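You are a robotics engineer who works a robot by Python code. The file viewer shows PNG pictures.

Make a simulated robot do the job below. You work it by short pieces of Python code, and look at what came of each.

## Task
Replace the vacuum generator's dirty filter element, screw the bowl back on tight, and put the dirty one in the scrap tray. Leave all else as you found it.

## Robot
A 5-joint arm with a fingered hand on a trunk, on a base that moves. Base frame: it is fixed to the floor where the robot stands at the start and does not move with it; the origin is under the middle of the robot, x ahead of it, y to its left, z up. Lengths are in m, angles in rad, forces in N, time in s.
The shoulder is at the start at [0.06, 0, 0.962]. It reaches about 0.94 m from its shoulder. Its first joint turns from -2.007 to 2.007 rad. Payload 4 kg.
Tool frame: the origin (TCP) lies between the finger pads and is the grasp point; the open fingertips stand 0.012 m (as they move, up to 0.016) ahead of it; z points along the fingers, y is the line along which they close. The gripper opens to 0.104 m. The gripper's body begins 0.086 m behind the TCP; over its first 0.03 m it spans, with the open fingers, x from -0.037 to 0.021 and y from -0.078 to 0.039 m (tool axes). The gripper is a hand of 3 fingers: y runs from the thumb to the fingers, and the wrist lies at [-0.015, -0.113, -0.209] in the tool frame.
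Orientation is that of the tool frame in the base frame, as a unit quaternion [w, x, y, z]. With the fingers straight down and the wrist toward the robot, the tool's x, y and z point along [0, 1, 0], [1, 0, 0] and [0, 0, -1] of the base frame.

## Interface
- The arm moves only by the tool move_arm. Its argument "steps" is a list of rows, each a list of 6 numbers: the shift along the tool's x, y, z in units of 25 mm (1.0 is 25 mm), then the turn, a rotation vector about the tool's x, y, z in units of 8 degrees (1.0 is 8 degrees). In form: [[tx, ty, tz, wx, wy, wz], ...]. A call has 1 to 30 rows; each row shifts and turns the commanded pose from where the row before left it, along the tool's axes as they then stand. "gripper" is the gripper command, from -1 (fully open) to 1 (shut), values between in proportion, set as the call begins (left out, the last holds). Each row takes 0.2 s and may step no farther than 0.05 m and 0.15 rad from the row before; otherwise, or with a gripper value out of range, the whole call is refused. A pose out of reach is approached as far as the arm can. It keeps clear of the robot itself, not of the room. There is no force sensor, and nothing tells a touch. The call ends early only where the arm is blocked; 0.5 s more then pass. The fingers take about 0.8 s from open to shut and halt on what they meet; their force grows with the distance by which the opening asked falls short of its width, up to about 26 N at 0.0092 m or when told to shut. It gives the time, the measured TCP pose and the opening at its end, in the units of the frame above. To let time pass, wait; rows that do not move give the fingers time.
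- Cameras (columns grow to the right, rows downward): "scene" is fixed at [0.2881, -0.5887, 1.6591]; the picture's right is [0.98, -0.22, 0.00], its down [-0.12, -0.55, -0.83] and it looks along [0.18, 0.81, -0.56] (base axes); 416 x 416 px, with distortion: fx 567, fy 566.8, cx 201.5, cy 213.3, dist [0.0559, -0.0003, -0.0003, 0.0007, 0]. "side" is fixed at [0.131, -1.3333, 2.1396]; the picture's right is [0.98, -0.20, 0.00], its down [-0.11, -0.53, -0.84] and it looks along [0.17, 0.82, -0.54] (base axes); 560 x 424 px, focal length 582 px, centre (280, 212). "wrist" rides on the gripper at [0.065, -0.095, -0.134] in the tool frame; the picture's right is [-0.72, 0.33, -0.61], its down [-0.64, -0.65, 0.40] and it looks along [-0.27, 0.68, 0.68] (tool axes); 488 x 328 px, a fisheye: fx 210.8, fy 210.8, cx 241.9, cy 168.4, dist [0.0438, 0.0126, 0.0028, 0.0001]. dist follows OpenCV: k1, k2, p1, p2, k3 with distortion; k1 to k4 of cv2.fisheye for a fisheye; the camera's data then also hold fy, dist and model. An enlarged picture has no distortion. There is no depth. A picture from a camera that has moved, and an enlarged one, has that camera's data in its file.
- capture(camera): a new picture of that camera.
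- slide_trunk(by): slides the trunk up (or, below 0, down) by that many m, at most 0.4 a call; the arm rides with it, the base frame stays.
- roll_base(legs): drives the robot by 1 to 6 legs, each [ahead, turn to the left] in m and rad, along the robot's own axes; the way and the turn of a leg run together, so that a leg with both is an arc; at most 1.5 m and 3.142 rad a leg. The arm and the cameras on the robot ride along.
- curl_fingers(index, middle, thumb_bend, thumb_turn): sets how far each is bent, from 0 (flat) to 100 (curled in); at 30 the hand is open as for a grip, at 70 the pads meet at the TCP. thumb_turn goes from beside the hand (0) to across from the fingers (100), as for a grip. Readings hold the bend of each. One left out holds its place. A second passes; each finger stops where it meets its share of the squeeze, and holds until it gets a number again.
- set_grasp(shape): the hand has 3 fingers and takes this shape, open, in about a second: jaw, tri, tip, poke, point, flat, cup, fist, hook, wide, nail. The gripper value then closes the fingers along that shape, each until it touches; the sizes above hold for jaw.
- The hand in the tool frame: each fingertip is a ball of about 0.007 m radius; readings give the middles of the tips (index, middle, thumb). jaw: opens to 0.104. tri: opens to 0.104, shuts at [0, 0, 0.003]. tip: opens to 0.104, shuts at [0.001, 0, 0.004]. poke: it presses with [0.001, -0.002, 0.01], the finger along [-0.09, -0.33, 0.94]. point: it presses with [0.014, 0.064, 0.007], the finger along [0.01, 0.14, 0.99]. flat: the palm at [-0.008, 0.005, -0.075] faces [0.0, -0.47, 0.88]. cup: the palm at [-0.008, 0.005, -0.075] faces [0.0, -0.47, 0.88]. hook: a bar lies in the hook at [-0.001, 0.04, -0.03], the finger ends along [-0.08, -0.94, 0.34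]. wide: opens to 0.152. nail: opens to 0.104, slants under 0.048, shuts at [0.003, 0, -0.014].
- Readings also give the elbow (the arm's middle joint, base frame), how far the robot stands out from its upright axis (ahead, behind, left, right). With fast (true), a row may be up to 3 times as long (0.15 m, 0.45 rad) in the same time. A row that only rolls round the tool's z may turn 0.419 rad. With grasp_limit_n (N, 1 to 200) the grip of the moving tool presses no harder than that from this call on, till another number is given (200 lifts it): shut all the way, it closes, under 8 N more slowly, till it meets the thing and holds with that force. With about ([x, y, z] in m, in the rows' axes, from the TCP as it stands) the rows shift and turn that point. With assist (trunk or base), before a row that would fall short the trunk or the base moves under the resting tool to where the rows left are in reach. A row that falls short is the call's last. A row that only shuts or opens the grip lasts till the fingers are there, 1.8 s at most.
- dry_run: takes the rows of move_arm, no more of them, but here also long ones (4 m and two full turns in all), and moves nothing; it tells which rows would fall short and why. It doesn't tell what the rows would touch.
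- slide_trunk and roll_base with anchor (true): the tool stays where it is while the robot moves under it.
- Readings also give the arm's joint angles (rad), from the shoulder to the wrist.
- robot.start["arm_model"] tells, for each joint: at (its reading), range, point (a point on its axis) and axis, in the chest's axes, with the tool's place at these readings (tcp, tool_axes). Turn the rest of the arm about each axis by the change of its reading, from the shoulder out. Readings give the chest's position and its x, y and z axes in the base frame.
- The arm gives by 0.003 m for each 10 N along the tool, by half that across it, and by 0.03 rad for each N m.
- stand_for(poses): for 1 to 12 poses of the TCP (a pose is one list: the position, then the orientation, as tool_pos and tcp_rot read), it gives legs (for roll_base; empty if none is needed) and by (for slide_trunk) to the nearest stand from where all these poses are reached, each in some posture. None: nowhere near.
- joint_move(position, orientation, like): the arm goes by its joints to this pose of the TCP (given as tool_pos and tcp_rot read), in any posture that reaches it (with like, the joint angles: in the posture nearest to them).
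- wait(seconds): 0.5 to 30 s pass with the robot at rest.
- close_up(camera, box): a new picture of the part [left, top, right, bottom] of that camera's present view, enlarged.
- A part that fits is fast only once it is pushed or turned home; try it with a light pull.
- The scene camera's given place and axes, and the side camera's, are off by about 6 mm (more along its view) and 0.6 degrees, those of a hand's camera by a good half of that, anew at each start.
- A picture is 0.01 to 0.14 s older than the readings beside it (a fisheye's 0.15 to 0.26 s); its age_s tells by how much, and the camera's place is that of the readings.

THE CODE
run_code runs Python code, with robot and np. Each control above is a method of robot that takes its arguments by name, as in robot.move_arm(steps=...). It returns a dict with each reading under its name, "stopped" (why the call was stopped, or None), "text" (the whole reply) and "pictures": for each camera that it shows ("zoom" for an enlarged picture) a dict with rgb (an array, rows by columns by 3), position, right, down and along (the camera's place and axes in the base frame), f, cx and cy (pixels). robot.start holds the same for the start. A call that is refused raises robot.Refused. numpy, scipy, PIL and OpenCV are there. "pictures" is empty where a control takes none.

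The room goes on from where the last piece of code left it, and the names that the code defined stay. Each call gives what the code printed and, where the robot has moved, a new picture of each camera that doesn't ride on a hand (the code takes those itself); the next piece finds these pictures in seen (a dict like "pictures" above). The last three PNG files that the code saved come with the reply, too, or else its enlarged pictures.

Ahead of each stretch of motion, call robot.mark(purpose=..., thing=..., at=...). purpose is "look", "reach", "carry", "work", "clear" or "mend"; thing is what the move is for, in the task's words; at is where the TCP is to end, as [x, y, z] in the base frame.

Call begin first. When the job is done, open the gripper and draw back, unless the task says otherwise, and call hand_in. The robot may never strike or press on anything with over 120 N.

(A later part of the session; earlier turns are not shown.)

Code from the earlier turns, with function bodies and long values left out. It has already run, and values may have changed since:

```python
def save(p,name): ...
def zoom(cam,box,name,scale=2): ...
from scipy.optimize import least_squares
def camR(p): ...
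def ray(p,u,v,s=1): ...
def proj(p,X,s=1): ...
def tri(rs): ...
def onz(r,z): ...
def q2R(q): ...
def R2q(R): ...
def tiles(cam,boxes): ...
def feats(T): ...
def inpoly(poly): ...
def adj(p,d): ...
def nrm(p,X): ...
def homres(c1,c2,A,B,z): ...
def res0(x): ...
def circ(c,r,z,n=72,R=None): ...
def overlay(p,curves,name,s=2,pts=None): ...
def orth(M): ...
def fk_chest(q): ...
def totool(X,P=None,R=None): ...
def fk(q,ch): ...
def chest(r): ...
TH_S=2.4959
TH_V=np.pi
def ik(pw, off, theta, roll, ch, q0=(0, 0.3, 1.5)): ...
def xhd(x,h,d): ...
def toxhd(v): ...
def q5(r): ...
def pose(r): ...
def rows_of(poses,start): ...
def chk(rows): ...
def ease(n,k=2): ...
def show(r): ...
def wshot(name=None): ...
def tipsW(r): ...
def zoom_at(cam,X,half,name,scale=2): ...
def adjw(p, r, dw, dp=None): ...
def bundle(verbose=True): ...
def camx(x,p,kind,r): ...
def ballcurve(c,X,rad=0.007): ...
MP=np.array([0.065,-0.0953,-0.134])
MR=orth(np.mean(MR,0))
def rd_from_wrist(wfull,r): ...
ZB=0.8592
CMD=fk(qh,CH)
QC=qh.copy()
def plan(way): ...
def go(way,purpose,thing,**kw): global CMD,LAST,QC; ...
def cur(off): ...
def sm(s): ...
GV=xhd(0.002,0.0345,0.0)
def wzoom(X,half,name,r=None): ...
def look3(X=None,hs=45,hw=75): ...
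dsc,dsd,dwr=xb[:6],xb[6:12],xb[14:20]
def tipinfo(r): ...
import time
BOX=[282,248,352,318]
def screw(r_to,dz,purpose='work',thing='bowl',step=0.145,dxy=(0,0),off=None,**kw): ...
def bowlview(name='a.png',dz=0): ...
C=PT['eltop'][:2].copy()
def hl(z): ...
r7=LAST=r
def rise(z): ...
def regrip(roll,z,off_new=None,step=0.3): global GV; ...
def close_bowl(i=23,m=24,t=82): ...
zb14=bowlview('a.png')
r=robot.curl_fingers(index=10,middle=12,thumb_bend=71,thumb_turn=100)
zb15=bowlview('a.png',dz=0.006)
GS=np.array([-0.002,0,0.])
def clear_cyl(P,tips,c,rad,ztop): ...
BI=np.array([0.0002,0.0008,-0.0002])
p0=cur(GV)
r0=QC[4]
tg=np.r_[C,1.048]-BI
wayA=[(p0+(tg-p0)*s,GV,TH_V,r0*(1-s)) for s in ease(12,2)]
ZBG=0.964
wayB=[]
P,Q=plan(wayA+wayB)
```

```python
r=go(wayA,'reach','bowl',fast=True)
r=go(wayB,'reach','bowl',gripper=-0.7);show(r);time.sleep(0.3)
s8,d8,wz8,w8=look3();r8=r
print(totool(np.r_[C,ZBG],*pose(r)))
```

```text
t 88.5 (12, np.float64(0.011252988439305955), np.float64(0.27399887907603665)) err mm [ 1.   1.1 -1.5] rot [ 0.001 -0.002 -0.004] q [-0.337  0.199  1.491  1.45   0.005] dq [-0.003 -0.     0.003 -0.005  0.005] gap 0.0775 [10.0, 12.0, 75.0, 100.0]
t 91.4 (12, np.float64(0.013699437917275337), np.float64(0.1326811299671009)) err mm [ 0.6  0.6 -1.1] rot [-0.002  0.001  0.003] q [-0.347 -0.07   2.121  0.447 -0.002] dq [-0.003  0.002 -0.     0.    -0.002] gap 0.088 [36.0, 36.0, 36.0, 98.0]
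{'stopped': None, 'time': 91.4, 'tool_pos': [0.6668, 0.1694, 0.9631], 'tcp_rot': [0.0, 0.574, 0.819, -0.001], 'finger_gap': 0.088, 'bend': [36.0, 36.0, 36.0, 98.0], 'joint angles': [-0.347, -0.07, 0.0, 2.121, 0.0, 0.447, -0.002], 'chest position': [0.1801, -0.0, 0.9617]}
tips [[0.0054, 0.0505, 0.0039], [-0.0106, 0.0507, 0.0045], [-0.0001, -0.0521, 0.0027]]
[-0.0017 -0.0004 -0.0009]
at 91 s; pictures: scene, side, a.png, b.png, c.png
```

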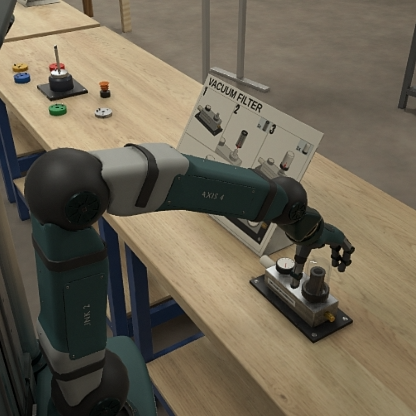

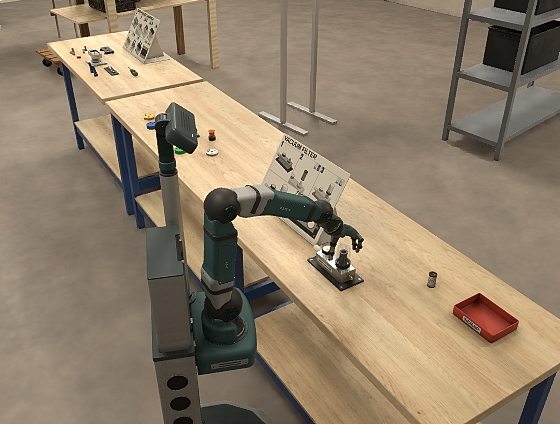

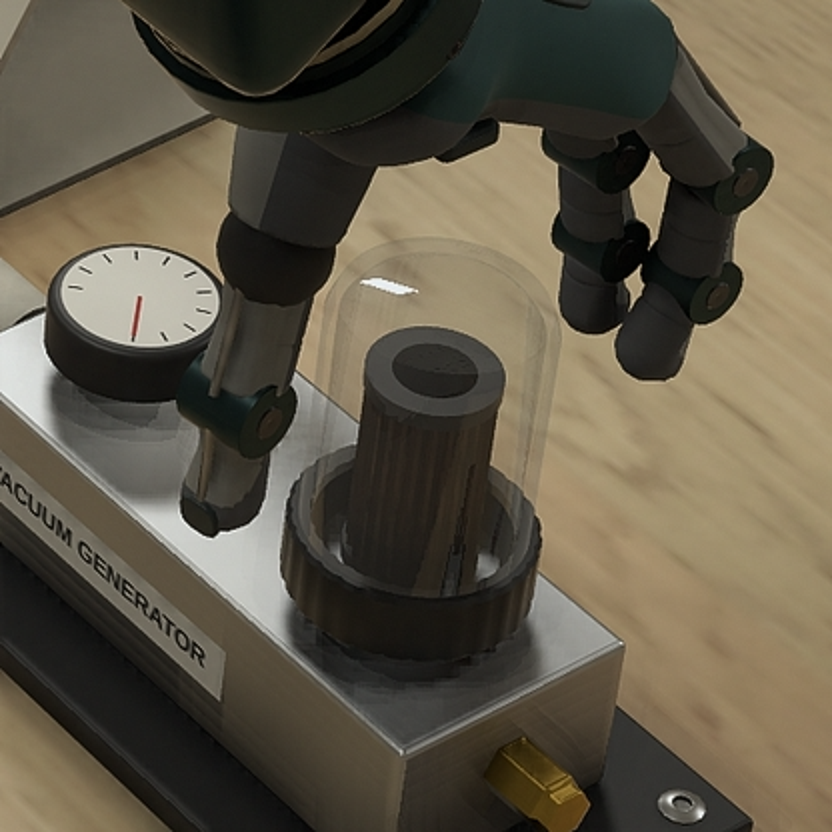

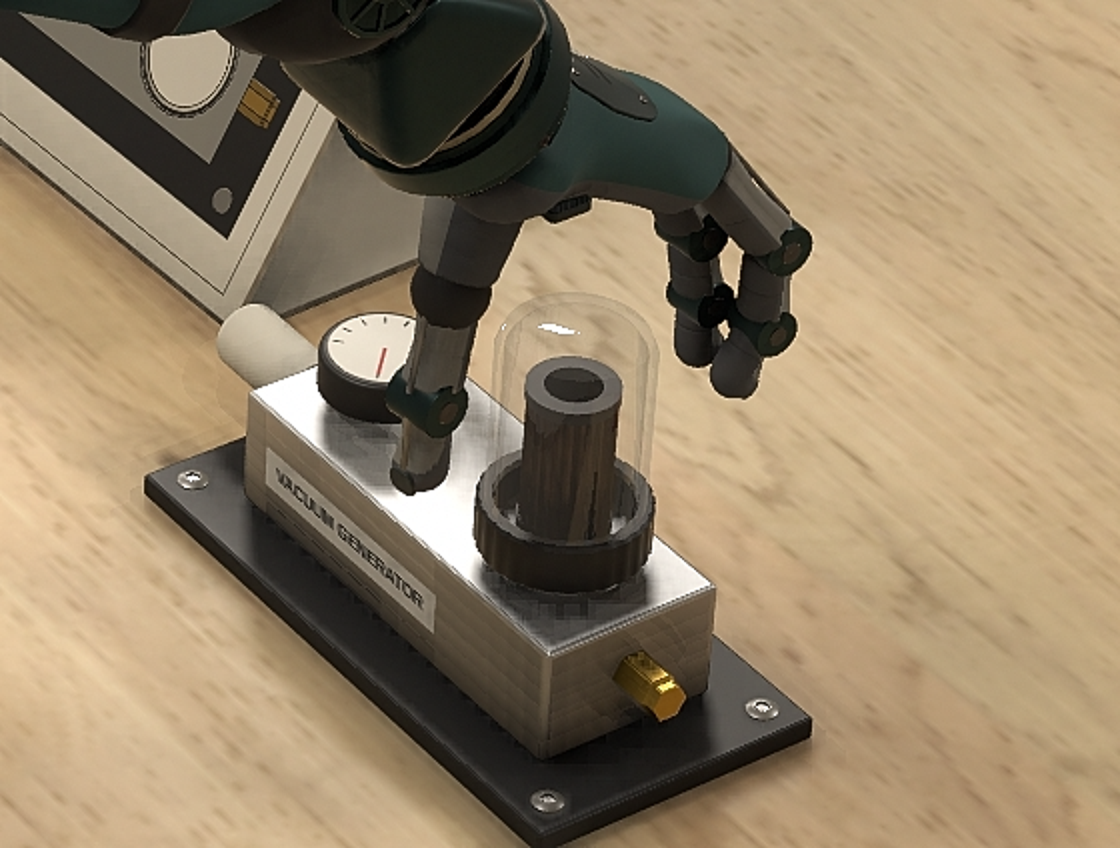

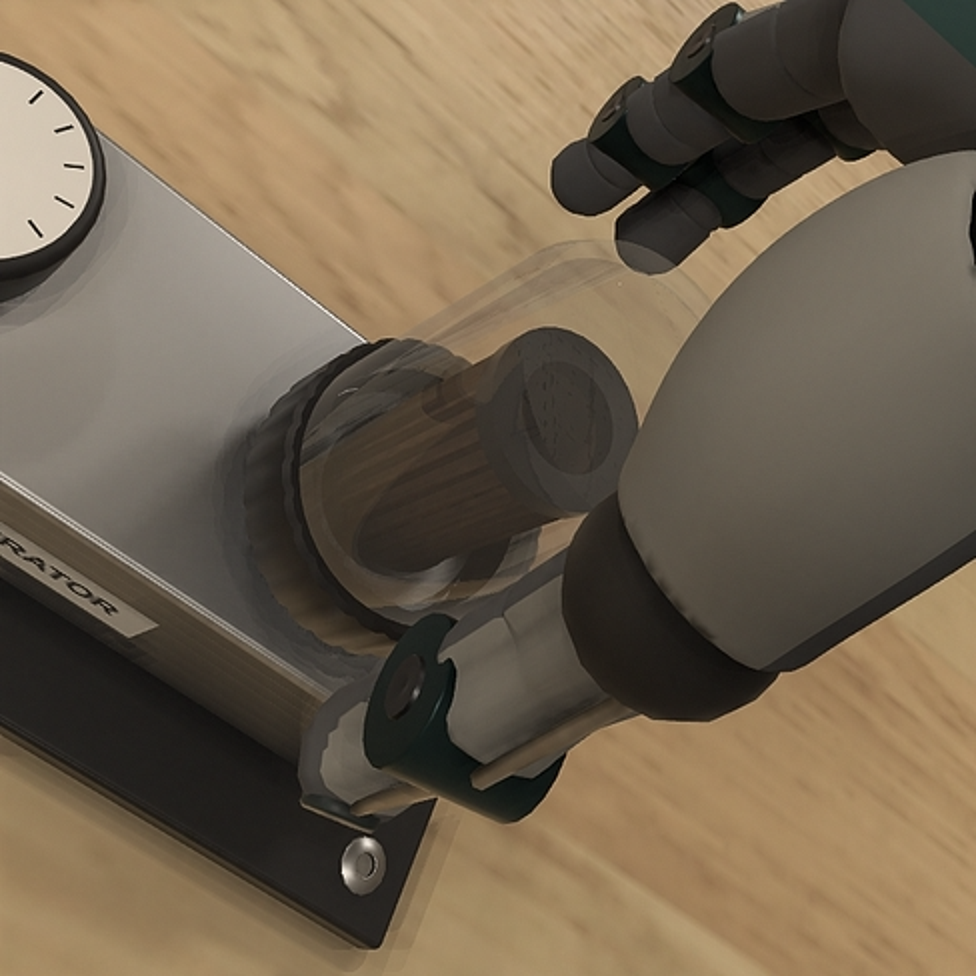

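```python
def grip(g,n=4,**kw):
    global LAST
    r=robot.move_arm(steps=[[0.]*6]*n,gripper=g,**kw);LAST=r
    print('t',r['time'],'gap',r['finger_gap'],r['bend'],(np.array(r['fingertips'])*1000).round(1).tolist(),r['stopped']);return r
def line(p1,off,n,th=None,k=2):
    p0=cur(off);th=TH_S if th is None else th
    return [(p0+(np.array(p1)-p0)*s,off,th,0) for s in ease(n,k)]
r=grip(0.25,5)
PB=cur(GS).copy()
r=go(line(PB+[0,0,.008],GS,3,k=0),'carry','bowl');time.sleep(0.2)
zb16=bowlview('a.png',dz=0.0138);print(rise(zb16),r['fingertips'])
wz9,w9=wzoom(np.r_[C,.96],75,'c.png')
```

```text
t 93.9 gap 0.0397 [57.0, 55.0, 52.0, 100.0] [[6.3, 24.8, 3.6], [-11.3, 26.4, 4.3], [-0.6, -32.7, 4.0]] None
t 95.0 (3, np.float64(0.002666666814470204), np.float64(1.2767459905292393e-06)) err mm [0.3 0.6 0.1] rot [-0.002  0.001  0.003] q [-0.347 -0.08   2.107  0.471 -0.002] dq [-0.003  0.001  0.001  0.    -0.002] gap 0.0378 [57.0, 56.0, 52.0, 100.0]
(np.float64(10.66), np.float64(3.9), 164) [[0.0054, 0.0244, 0.0058], [-0.0113, 0.0264, 0.0043], [-0.0006, -0.0327, 0.004]]
at 95 s; pictures: scene, side, a.png, c.png
```

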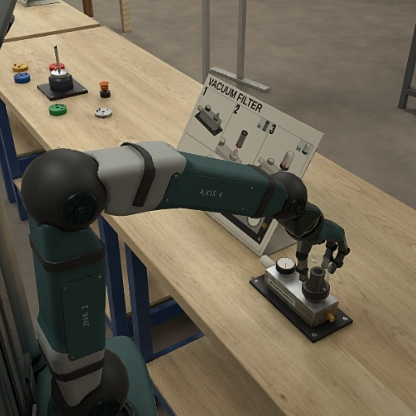

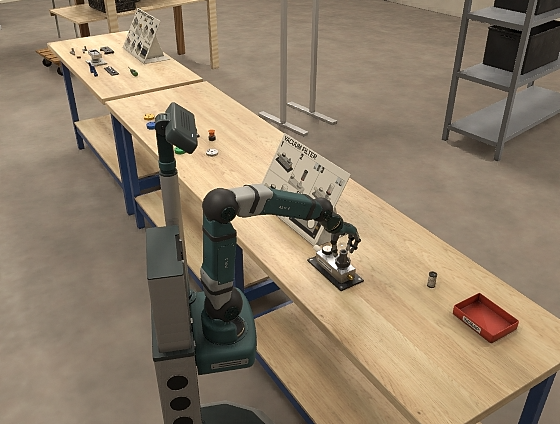

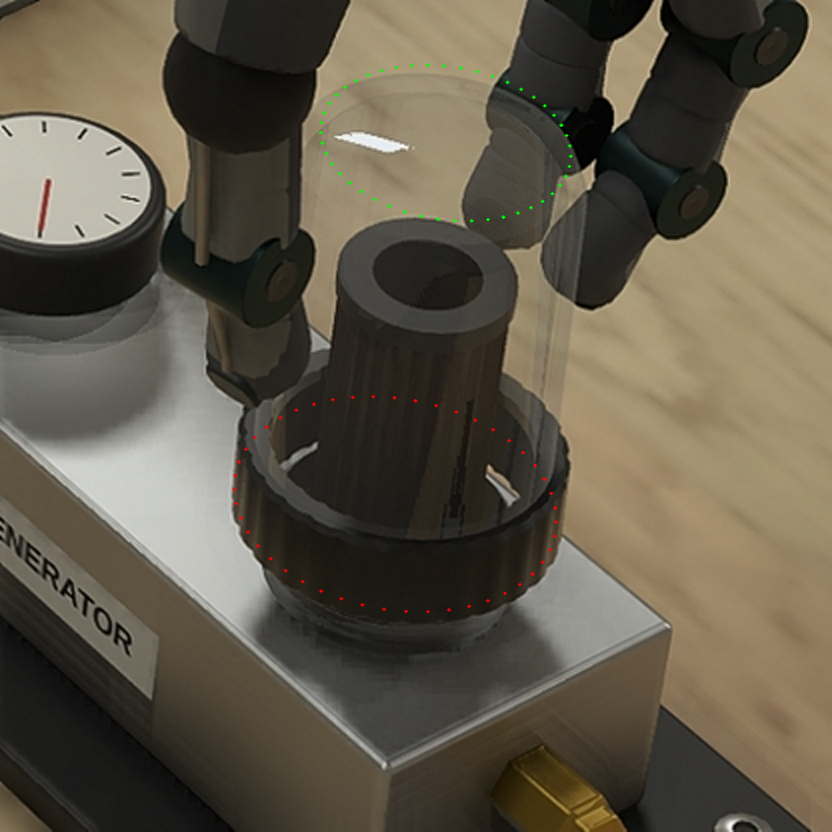

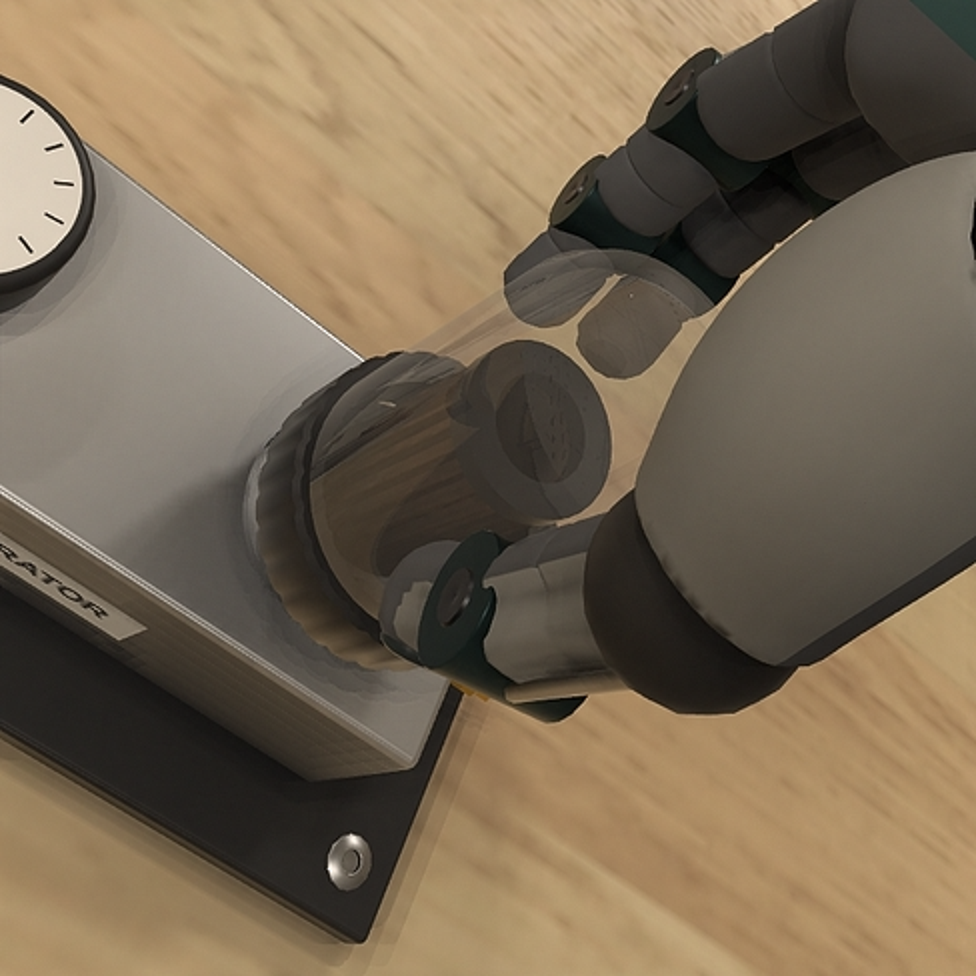

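```python
def spline(pts,n,k=2):
    # rounded polyline (Chaikin), sampled by arc length with easing
    P=[np.array(p,float) for p in pts]
    for _ in range(3):
        Qp=[P[0]]
        for i,(a,b) in enumerate(zip(P[:-1],P[1:])):
            L=np.linalg.norm(b-a);c=min(0.25,0.02/max(L,1e-6))
            Qp+= [a+(b-a)*c,b-(b-a)*c]
        P=Qp+[P[-1]]
    P=np.array(P);s=np.r_[0,np.cumsum(np.linalg.norm(np.diff(P,axis=0),axis=1))]
    return [np.array([np.interp(t*s[-1],s,P[:,i]) for i in range(3)]) for t in ease(n,k)]
def via(pts,off,n,th=None,k=2):
    return [(p,off,TH_S if th is None else th,0) for p in spline([cur(off)]+list(pts),n,k)]
SPOT=np.array([0.725,0.02]);ZSET=PB[2]-0.0524
way=line(PB+[0,0,.066],GS,6)[:-1]
way+= [(p,GS,TH_S,0) for p in spline([way[-1][0],PB+[0,0,.098],np.r_[SPOT,PB[2]+.075],np.r_[SPOT,ZSET+.012]],16,2)]
print(np.array([w_[0] for w_ in way]))
r=go(way,'carry','bowl',gripper=0.4);time.sleep(0.3);print(r['fingertips'])
s10=zoom_at('scene',np.r_[SPOT,.905],40,'a.png')
zb17=zoom('scene',BOX,'b.png')
wz10,w10=wzoom(np.r_[SPOT,.90],75,'c.png');r10=r
```

```text
[[0.6668 0.1669 0.978 ]
 [0.6668 0.1669 0.9896]
 [0.6668 0.1669 1.0012]
 [0.6668 0.1669 1.0128]
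 [0.6668 0.1669 1.0244]
 [0.6668 0.1669 1.034 ]
 [0.6681 0.1638 1.0523]
 [0.6747 0.1471 1.0574]
 [0.6817 0.1293 1.0559]
 [0.6887 0.1116 1.0535]
 [0.6957 0.0939 1.0508]
 [0.7027 0.0762 1.048 ]
 [0.7097 0.0587 1.0444]
 [0.7165 0.0415 1.0393]
 [0.7221 0.0273 1.0283]
 [0.7243 0.0218 1.0101]
 [0.725  0.02   0.991 ]
 [0.725  0.02   0.9718]
 [0.725  0.02   0.9526]
 [0.725  0.02   0.9334]
 [0.725  0.02   0.9238]]
t 99.7 (21, np.float64(0.019226066889583695), np.float64(0.04145732953911401)) err mm [ 1.9  2.6 -1.3] rot [-0.002  0.004  0.004] q [-0.021  0.061  2.1    0.339 -0.002] dq [-0.007  0.006 -0.005  0.003 -0.002] gap 0.0356 [58.0, 57.0, 55.0, 100.0]
[[0.0057, 0.0225, 0.0048], [-0.0111, 0.0235, 0.0042], [-0.0001, -0.0317, 0.0029]]
at 100 s; pictures: scene, side, a.png, b.png, c.png
```

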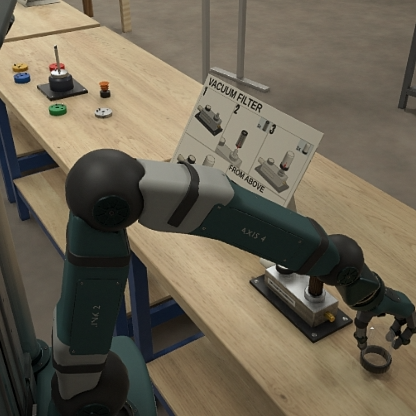

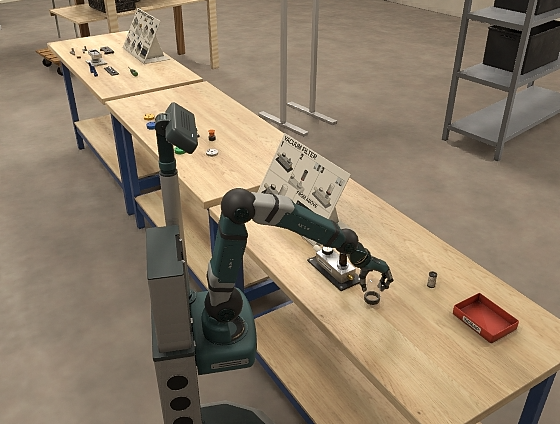

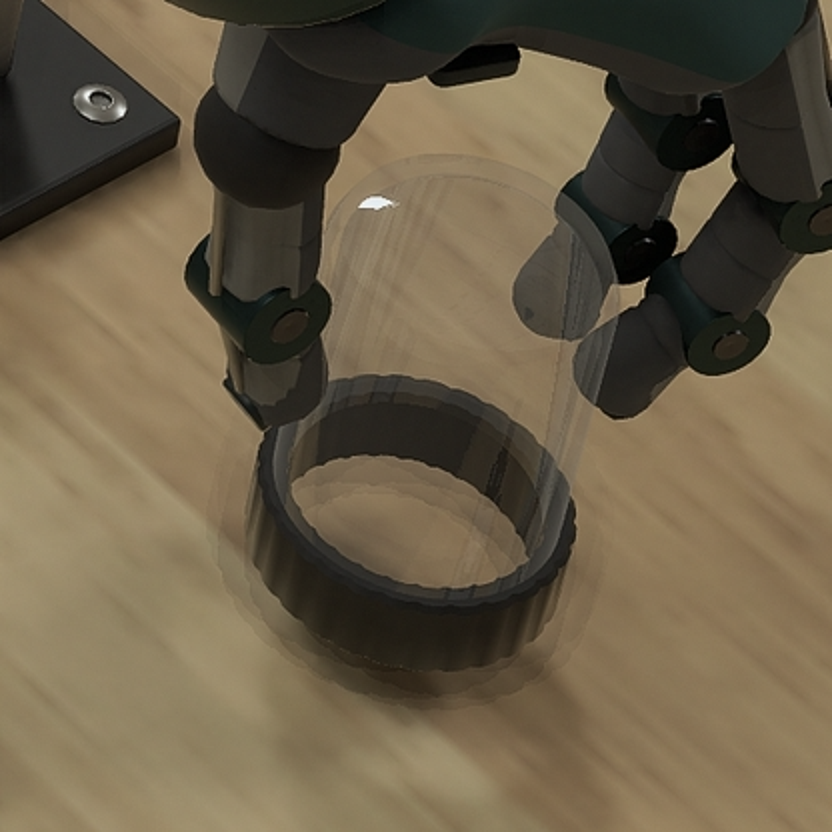

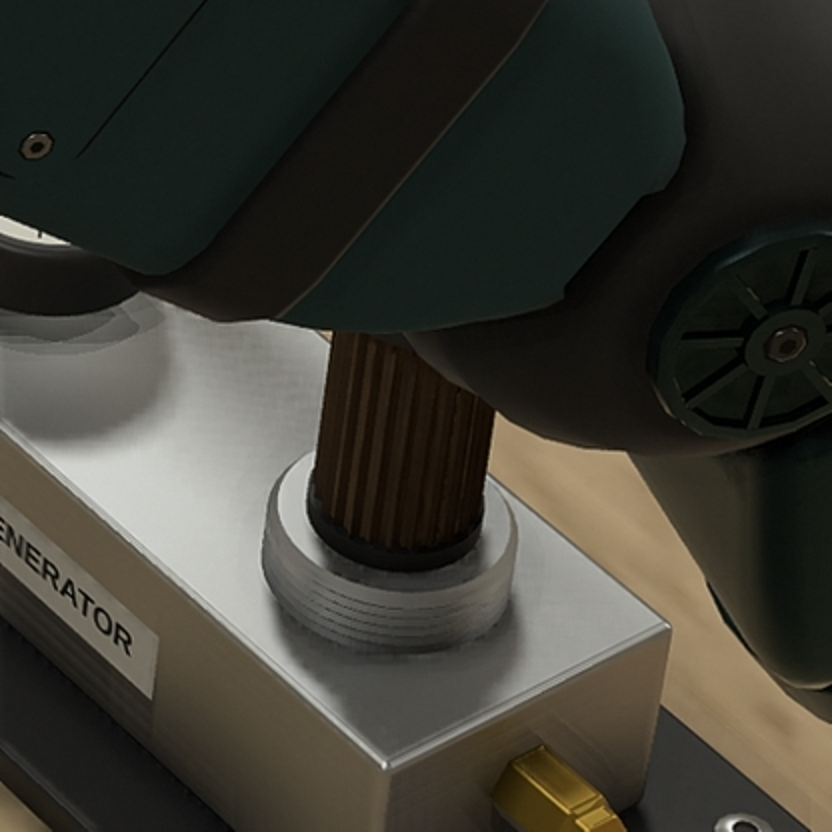

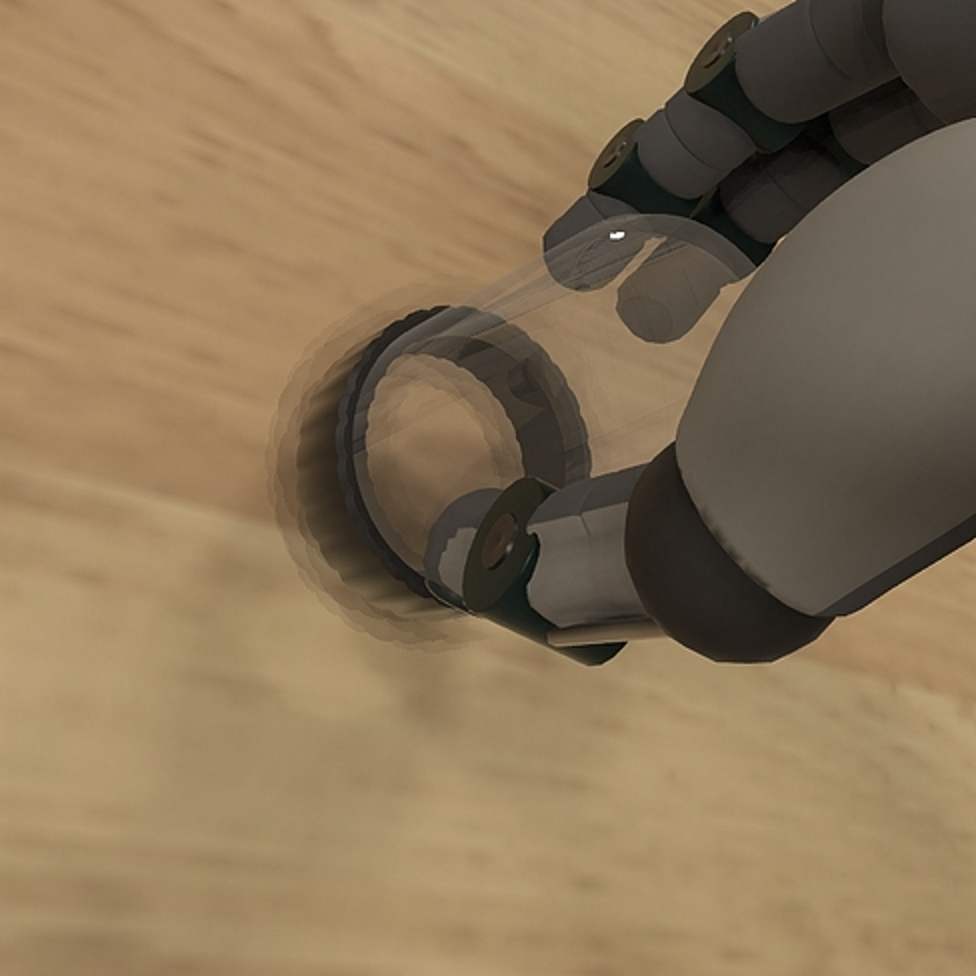

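```python
def ring(c,a,rad,n=90):
    a=np.array(a)/np.linalg.norm(a);u=np.cross(a,[1,0,0]);u/=np.linalg.norm(u);v=np.cross(a,u);t=np.linspace(0,2*np.pi,n)
    return np.array(c)+rad*(np.outer(np.cos(t),u)+np.outer(np.sin(t),v))
def wcam(z,wf,r):
    # enlarged wrist picture re-based on the tool reading and the mean mount
    P,R=pose(r);Rw=orth(camR(wf));Rn=MR@R.T
    Rz=camR(z)@Rw.T@Rn;q=dict(z);q['right'],q['down'],q['along']=Rz;q['position']=P+R@MP
    return adjw(q,r,dwr)
def fitcyl(obs,c0,sig_tilt=0.2):
    # obs: (camera, radius, height along axis, pixels at 2x)
    def f(x):
        a=np.array([x[3],x[4],1.]);a/=np.linalg.norm(a);r=[]
        for cam,rad,h,px in obs:
            u=proj(cam,ring(x[:3]+a*h,a,rad,720),2)
            for q in px:
                d=np.hypot(*(u-q).T);i=d.argmin();s=np.sign(np.hypot(*(q-u.mean(0)))-np.hypot(*(u[i]-u.mean(0))))
                t=u[(i+1)%719]-u[i-1];t/=np.linalg.norm(t);r.append(s*abs(t[0]*(q-u[i])[1]-t[1]*(q-u[i])[0]))
        return np.r_[r,x[3:]/sig_tilt]
    s=least_squares(f,np.r_[c0,0,0],x_scale=[.001]*3+[.02]*2,diff_step=None,loss='soft_l1',f_scale=2.)
    print('base',s.x[:3],'tilt',s.x[3:],'rms',np.sqrt(np.mean(s.fun**2)).round(1));return s.x
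cs=adj(s10,dsc);cw=wcam(wz10,w10,r10)
xo=fitcyl([(cs,.0255,.0145,[(258,462),(380,374),(470,392),(560,462),(577,530),(490,610),(380,602),(290,540)]),
 (cs,.0255,0,[(246,520),(290,610),(380,662),(470,668),(540,635)]),
 (cs,.019,.0743,[(400,155),(470,155),(540,178)]),
 (cw,.0255,.0145,[(440,305),(520,330),(575,400),(338,420),(345,500),(385,570)]),
 (cw,.0255,0,[(297,470),(310,395),(320,555),(380,610)])],np.r_[SPOT,.872])
a=np.r_[xo[3:],1]
overlay(cs,[ring(xo[:3],a,.0255),ring(xo[:3]+a*.0145,a,.0255),ring(xo[:3]+a*.0743,a,.019)],'a.png')
overlay(cw,[ring(xo[:3],a,.0255),ring(xo[:3]+a*.0145,a,.0255),ring(xo[:3]+a*.0743,a,.019)],'b.png')
print(totool(xo[:3],*pose(r10)))
```

```text
base [0.7247 0.0201 0.8748] tilt [-0.0151 -0.0067] rms 2.4
[-0.0044 -0.0021  0.0477]
at 100 s; pictures: a.png, b.png
```

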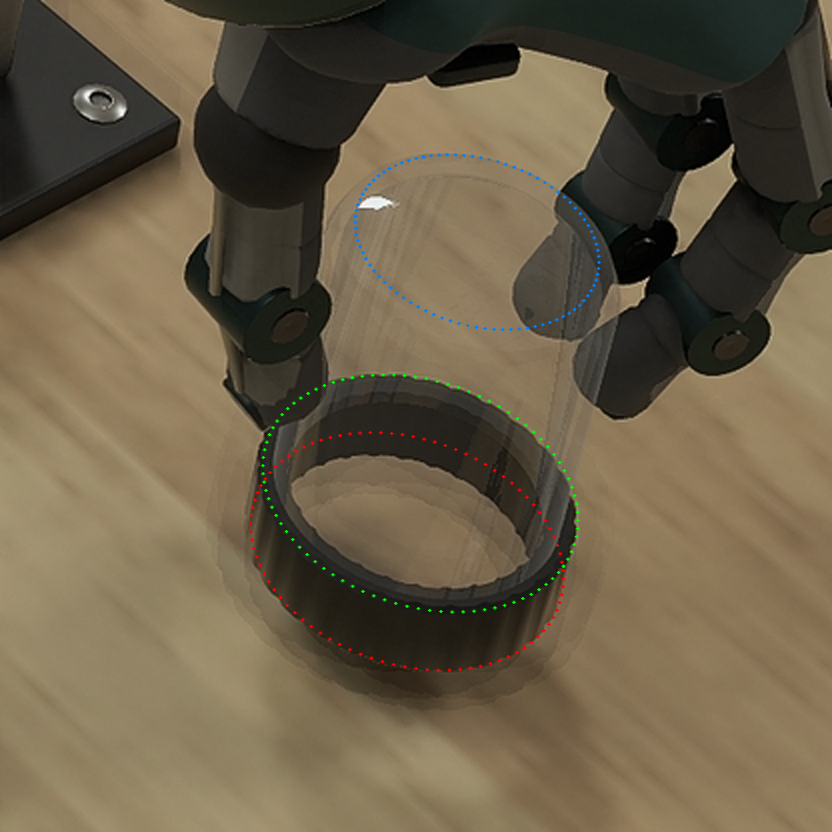

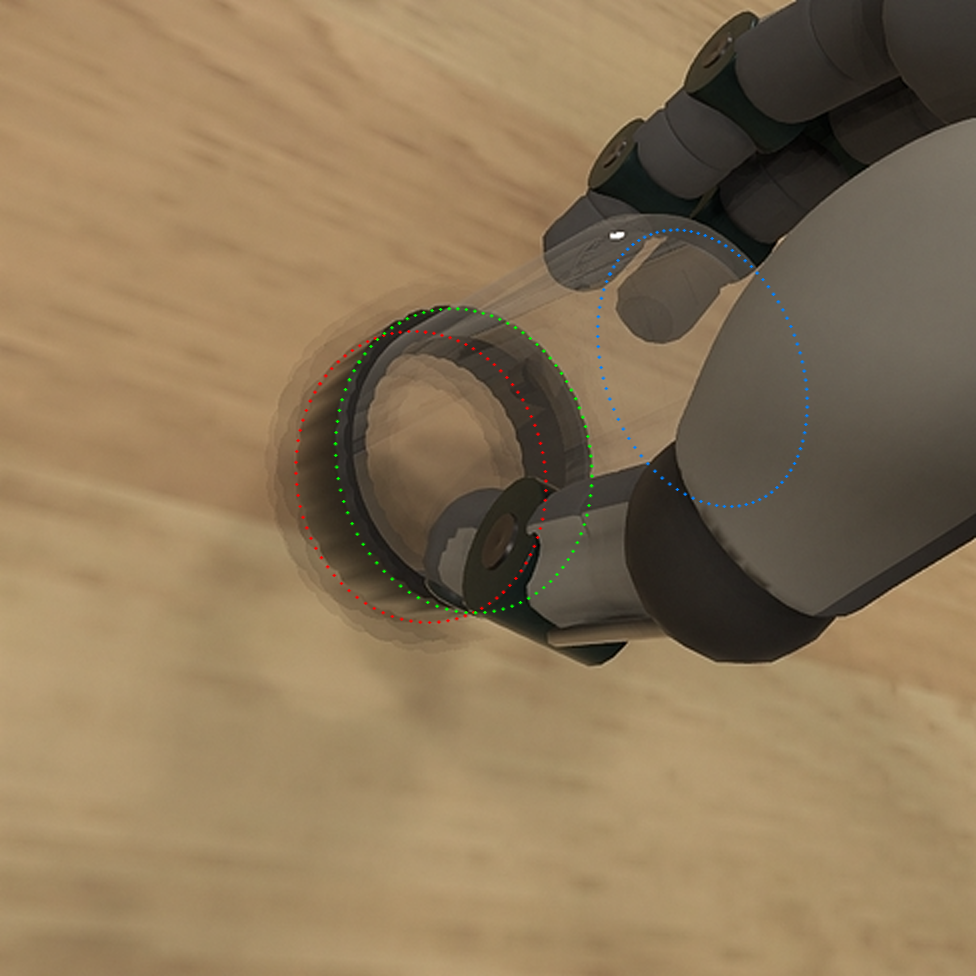

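```python
r=go(line(cur(GS)-[0,0,.0148],GS,4),'carry','bowl');PSET=cur(GS).copy();rset=r
time.sleep(0.1);s11=zoom_at('scene',np.r_[SPOT,.905],40,'a.png')
robot.mark(purpose='clear',thing='bowl',at=[float(v) for v in CMD[0]])
r=grip(-0.45,3)
BI=np.array([0.0004,0.0010,-0.0006])
ZE=0.9545
PE=np.r_[C,ZE]-BI
way=via([np.r_[PSET[:2],1.0],np.r_[PE[:2],1.03],PE],GS,16)
P,Q=plan(way);print(clear_cyl(P,r['fingertips'],SPOT,.0232,.934),clear_cyl(P,r['fingertips'],C,.0138,.9697))
assert clear_cyl(P,r['fingertips'],SPOT,.0232,.934).min()>5 and clear_cyl(P,r['fingertips'],C,.0138,.9697).min()>8
r=go(way,'reach','dirty filter element');time.sleep(0.3)
s12=zoom_at('scene',np.r_[SPOT,.905],40,'a.png');overlay(adj(s12,dsc),[circ(SPOT,.0255,ZB),circ(SPOT,.0255,ZB+.0145)],'a.png')
zb18=zoom('scene',BOX,'b.png')
wz12,w12=wzoom(np.r_[C,.95],65,'c.png');r12=r
overlay(wcam(wz12,w12,r12),[circ(C,.0138,.9697)],'c.png')
print(totool(np.r_[C,ZE],*pose(r)))
```

```text
t 100.7 (4, np.float64(0.004933334305561285), np.float64(2.3494355632158636e-06)) err mm [ 1.4  1.9 -0.1] rot [-0.003  0.003  0.002] q [-0.019  0.082  2.121  0.297 -0.003] dq [-0.005  0.004 -0.004  0.004 -0.003] gap 0.0356 [58.0, 57.0, 55.0, 100.0]
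t 102.2 gap 0.0782 [41.0, 41.0, 40.0, 99.0] [[5.8, 45.3, 3.5], [-11.3, 44.7, 4.3], [-0.3, -45.8, 3.1]] None
[ 15.  15.  23.  38.  52.  61.  68.  78.  91. 106. 122. 137. 138. 131. 126. 125.] [126. 126. 126. 124. 118. 105.  92.  80.  69.  61.  56.  50.  37.  26.  24.  24.]
t 105.8 (16, np.float64(0.019765603018196017), np.float64(0.04222194053064844)) err mm [ 0.7  1.5 -1.6] rot [-0.002  0.001  0.   ] q [-0.349 -0.061  2.136  0.421  0.   ] dq [-0.005  0.001 -0.002  0.001  0.   ] gap 0.0785 [41.0, 41.0, 40.0, 99.0]
[-0.0024 -0.0005 -0.001 ]
at 106 s; pictures: scene, side, a.png, b.png, c.png
```

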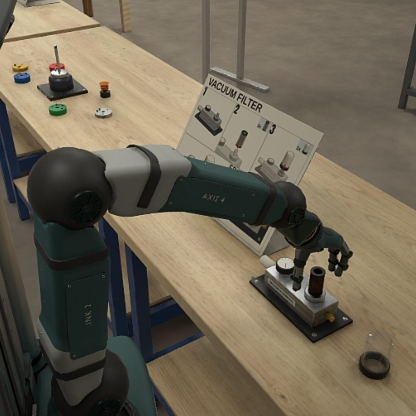

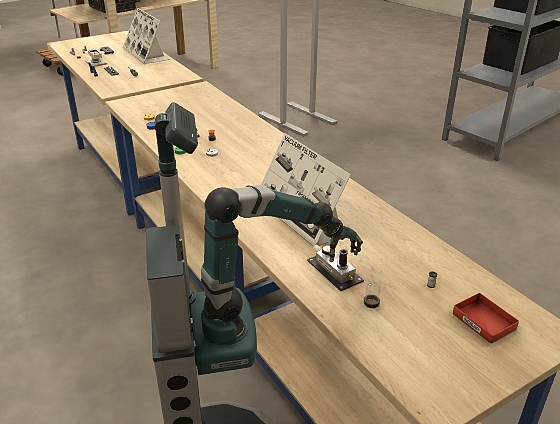

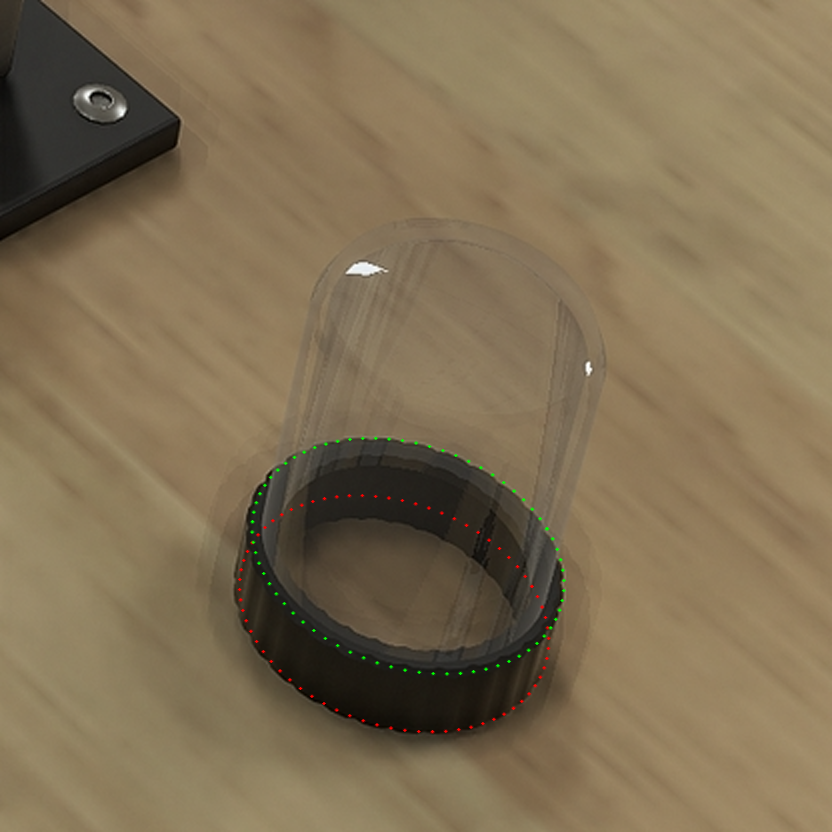

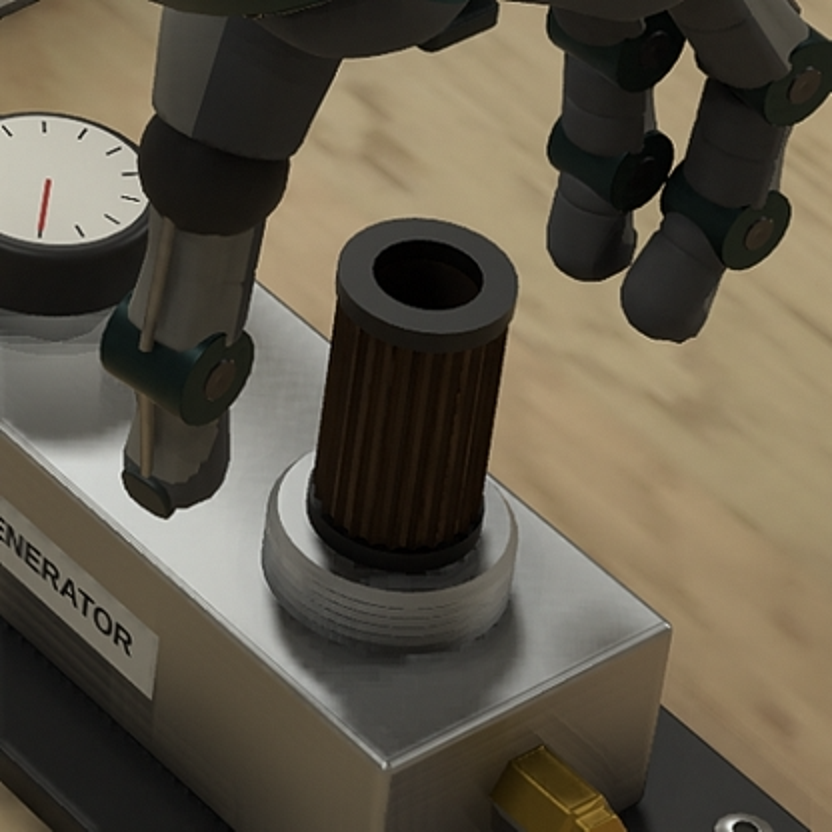

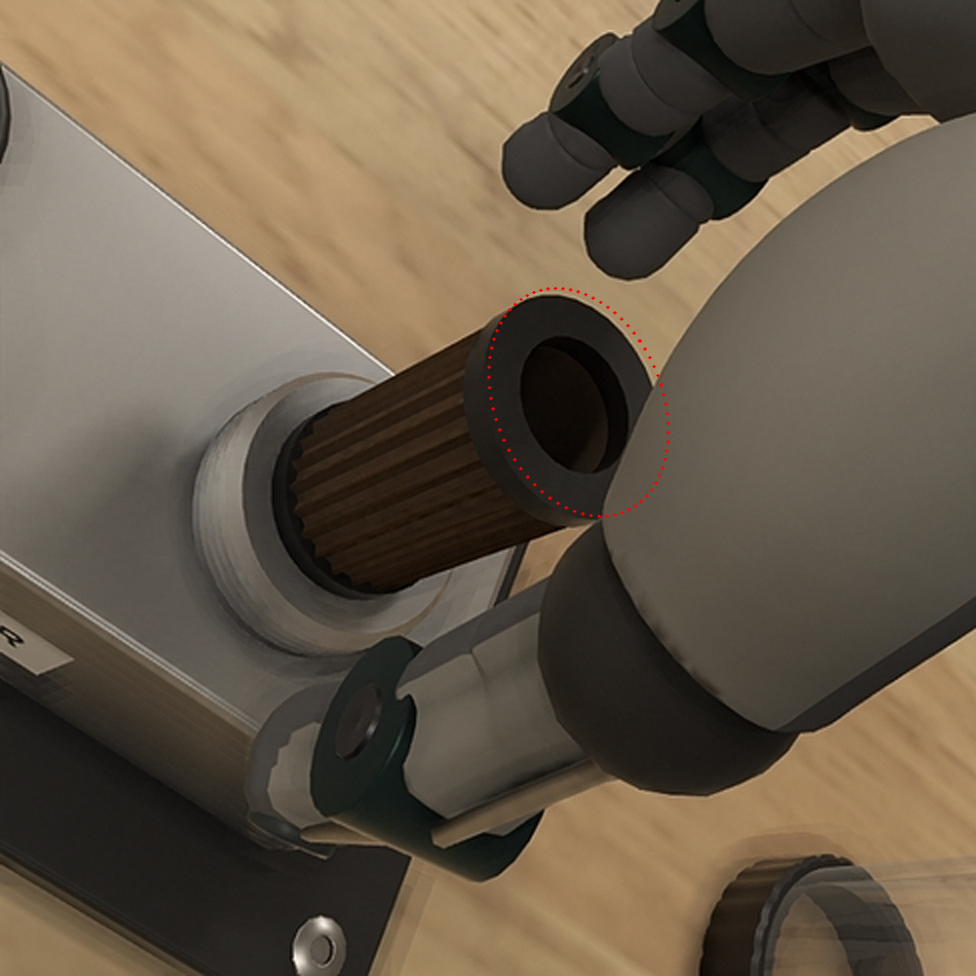

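```python
robot.mark(purpose='reach',thing='dirty filter element',at=[float(v) for v in CMD[0]])
r=grip(0.68,4)
r=go(line(PE+[0,0,.045],GS,7),'carry','dirty filter element');time.sleep(0.3);r13=r;print(r['fingertips'])
s13=zoom_at('scene',np.r_[C,.965],40,'a.png')
wz13,w13=wzoom(np.r_[C,.975],65,'c.png')
d13=zoom_at('side',np.r_[C,.965],36,'b.png')
```

```text
t 108.1 gap 0.0195 [64.0, 64.0, 60.0, 100.0] [[5.7, 14.3, 3.9], [-10.6, 15.1, 4.0], [0.1, -21.3, 2.7]] None
t 110.0 (7, np.float64(0.0075000129854262375), np.float64(3.5918808975458877e-06)) err mm [-0.8  1.3  0.4] rot [-0.  0.  0.] q [-0.347 -0.108  2.051  0.553  0.   ] dq [-0.003 -0.    -0.     0.001  0.   ] gap 0.0189 [65.0, 64.0, 60.0, 100.0]
[[0.0057, 0.0143, 0.0039], [-0.0111, 0.0138, 0.0041], [0.0, -0.022, 0.0029]]
at 110 s; pictures: scene, side, a.png, c.png, b.png
```

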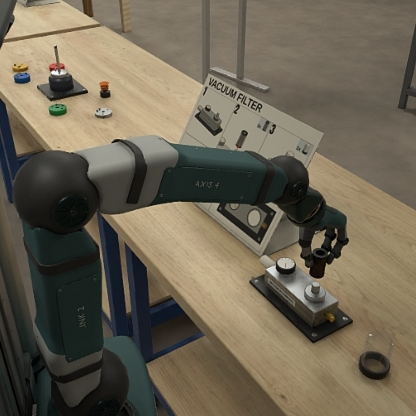

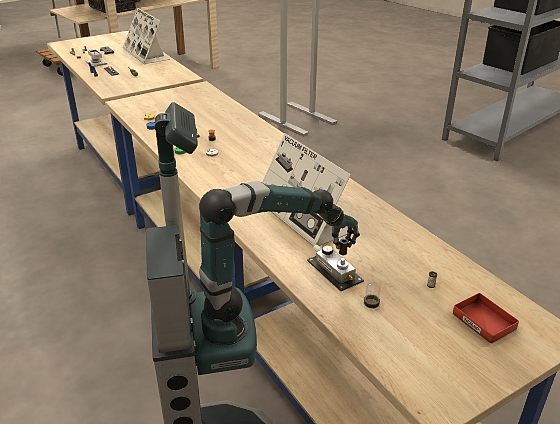

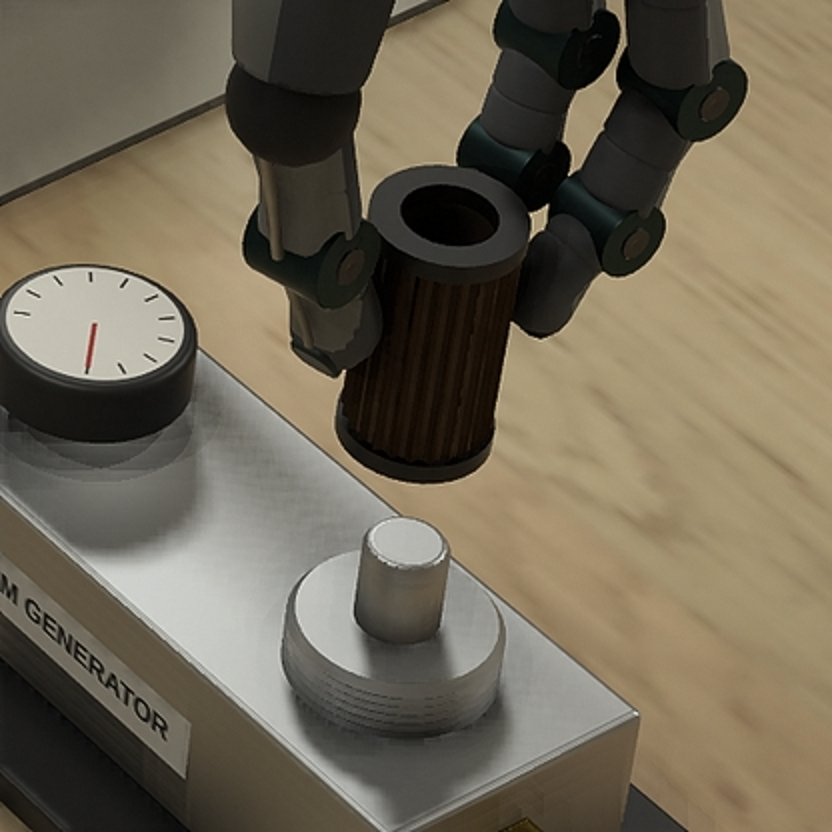

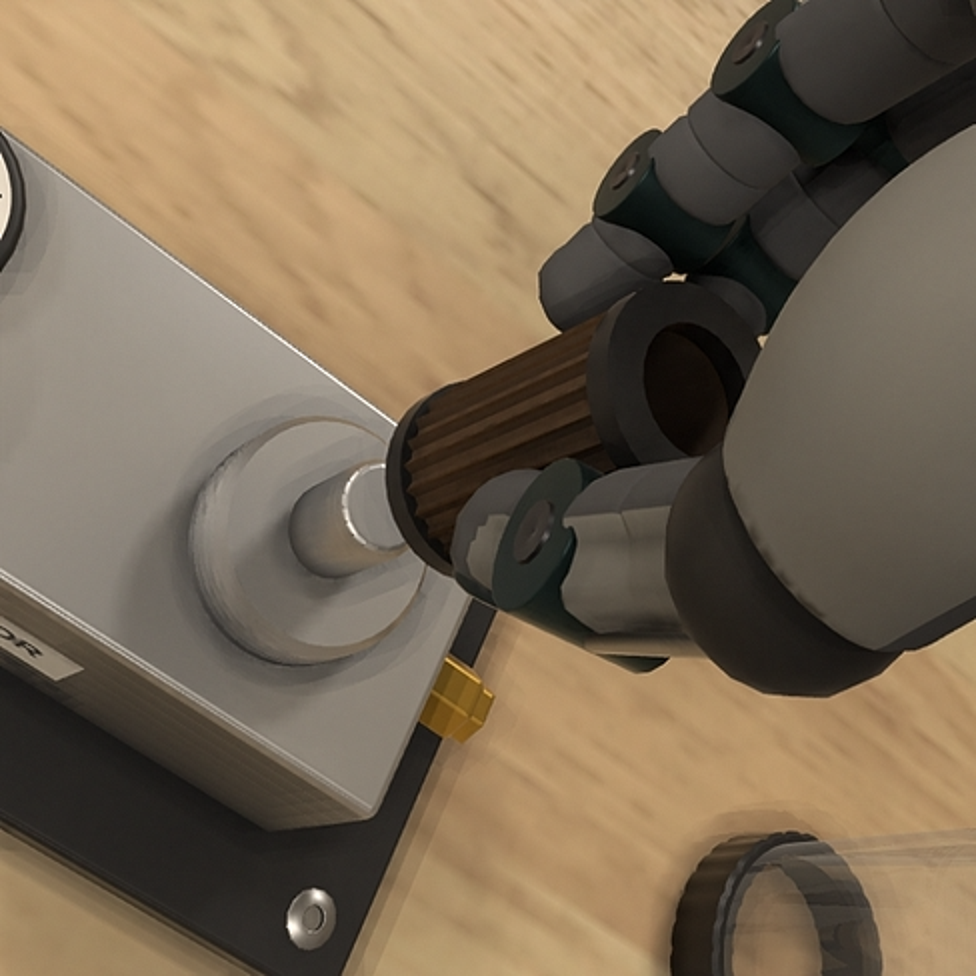

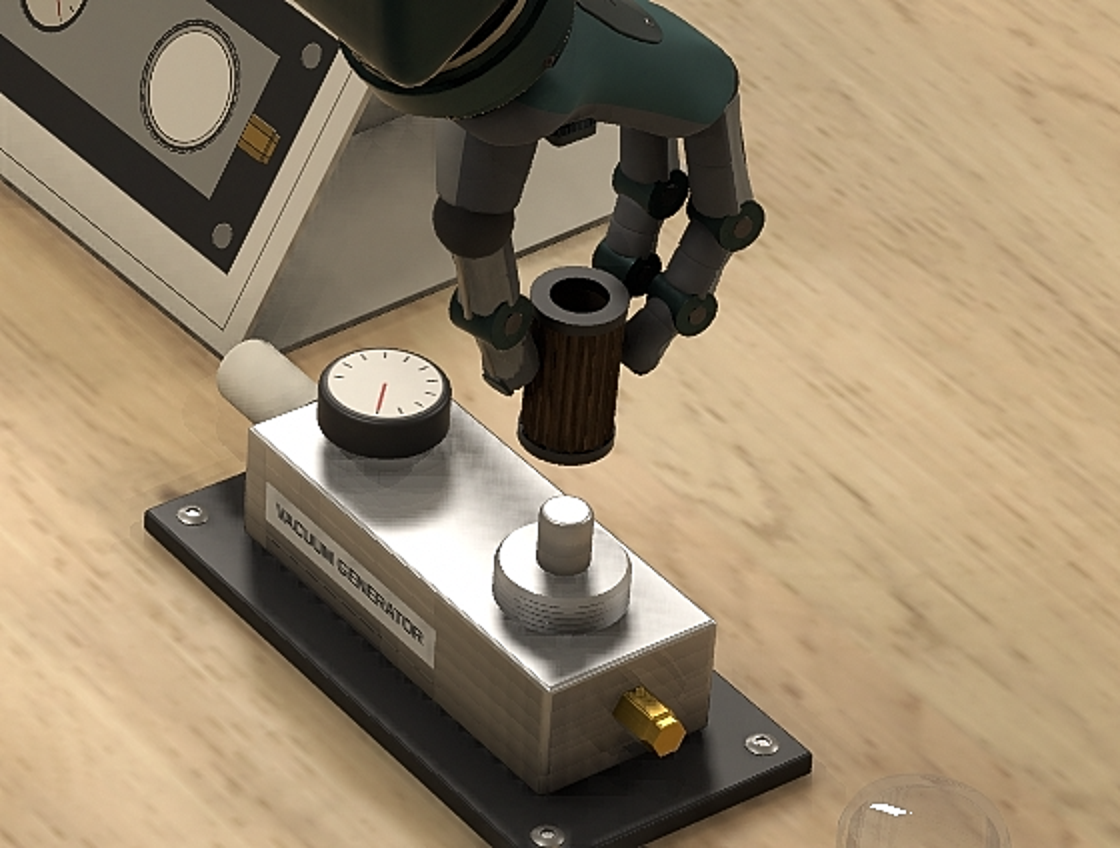

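```python
cs=adj(s13,dsc);cw=wcam(wz13,w13,r13);cd=adj(d13,dsd)
xe=fitcyl([(cs,.0138,.049,[(369,212),(400,175),(450,166),(505,184),(530,222),(500,260),(450,266),(395,250)]),
 (cs,.0138,0,[(336,425),(360,465),(420,483),(470,472),(493,445)]),
 (cw,.0138,.049,[(608,350),(635,295),(675,282),(730,305),(620,420)]),
 (cw,.0138,0,[(386,470),(395,428),(395,520),(425,560)])],np.r_[C,.966])
print('in hand',totool(xe[:3],*pose(r13)),'vs CMD',totool(xe[:3],*CMD))
ST,e=tri([ray(cs,406,541,2),ray(cd,567,512,2),ray(cw,378,506,2)]);print('stub top',ST,e)
def elrings(x): 
    a=np.r_[x[3:],1];return [ring(x[:3],a,.0138),ring(x[:3]+a*.049,a,.0138)]
stub=[circ(C,.0075,.9207,40),circ(C,.0066,.938,40),circ(C,.0182,.9207)]
overlay(cs,elrings(xe)+stub,'a.png');overlay(cw,elrings(xe)+stub,'b.png')
```

```text
base [0.6646 0.1659 0.9662] tilt [ 0.0198 -0.0201] rms 1.9
in hand [-0.0035 -0.002   0.0343] vs CMD [-0.0021 -0.0022  0.0339]
stub top [0.6672 0.1675 0.9371] [np.float64(0.0005305051208841641), np.float64(0.0004960530599494303), np.float64(6.360656299083918e-05)]
at 110 s; pictures: a.png, b.png
```

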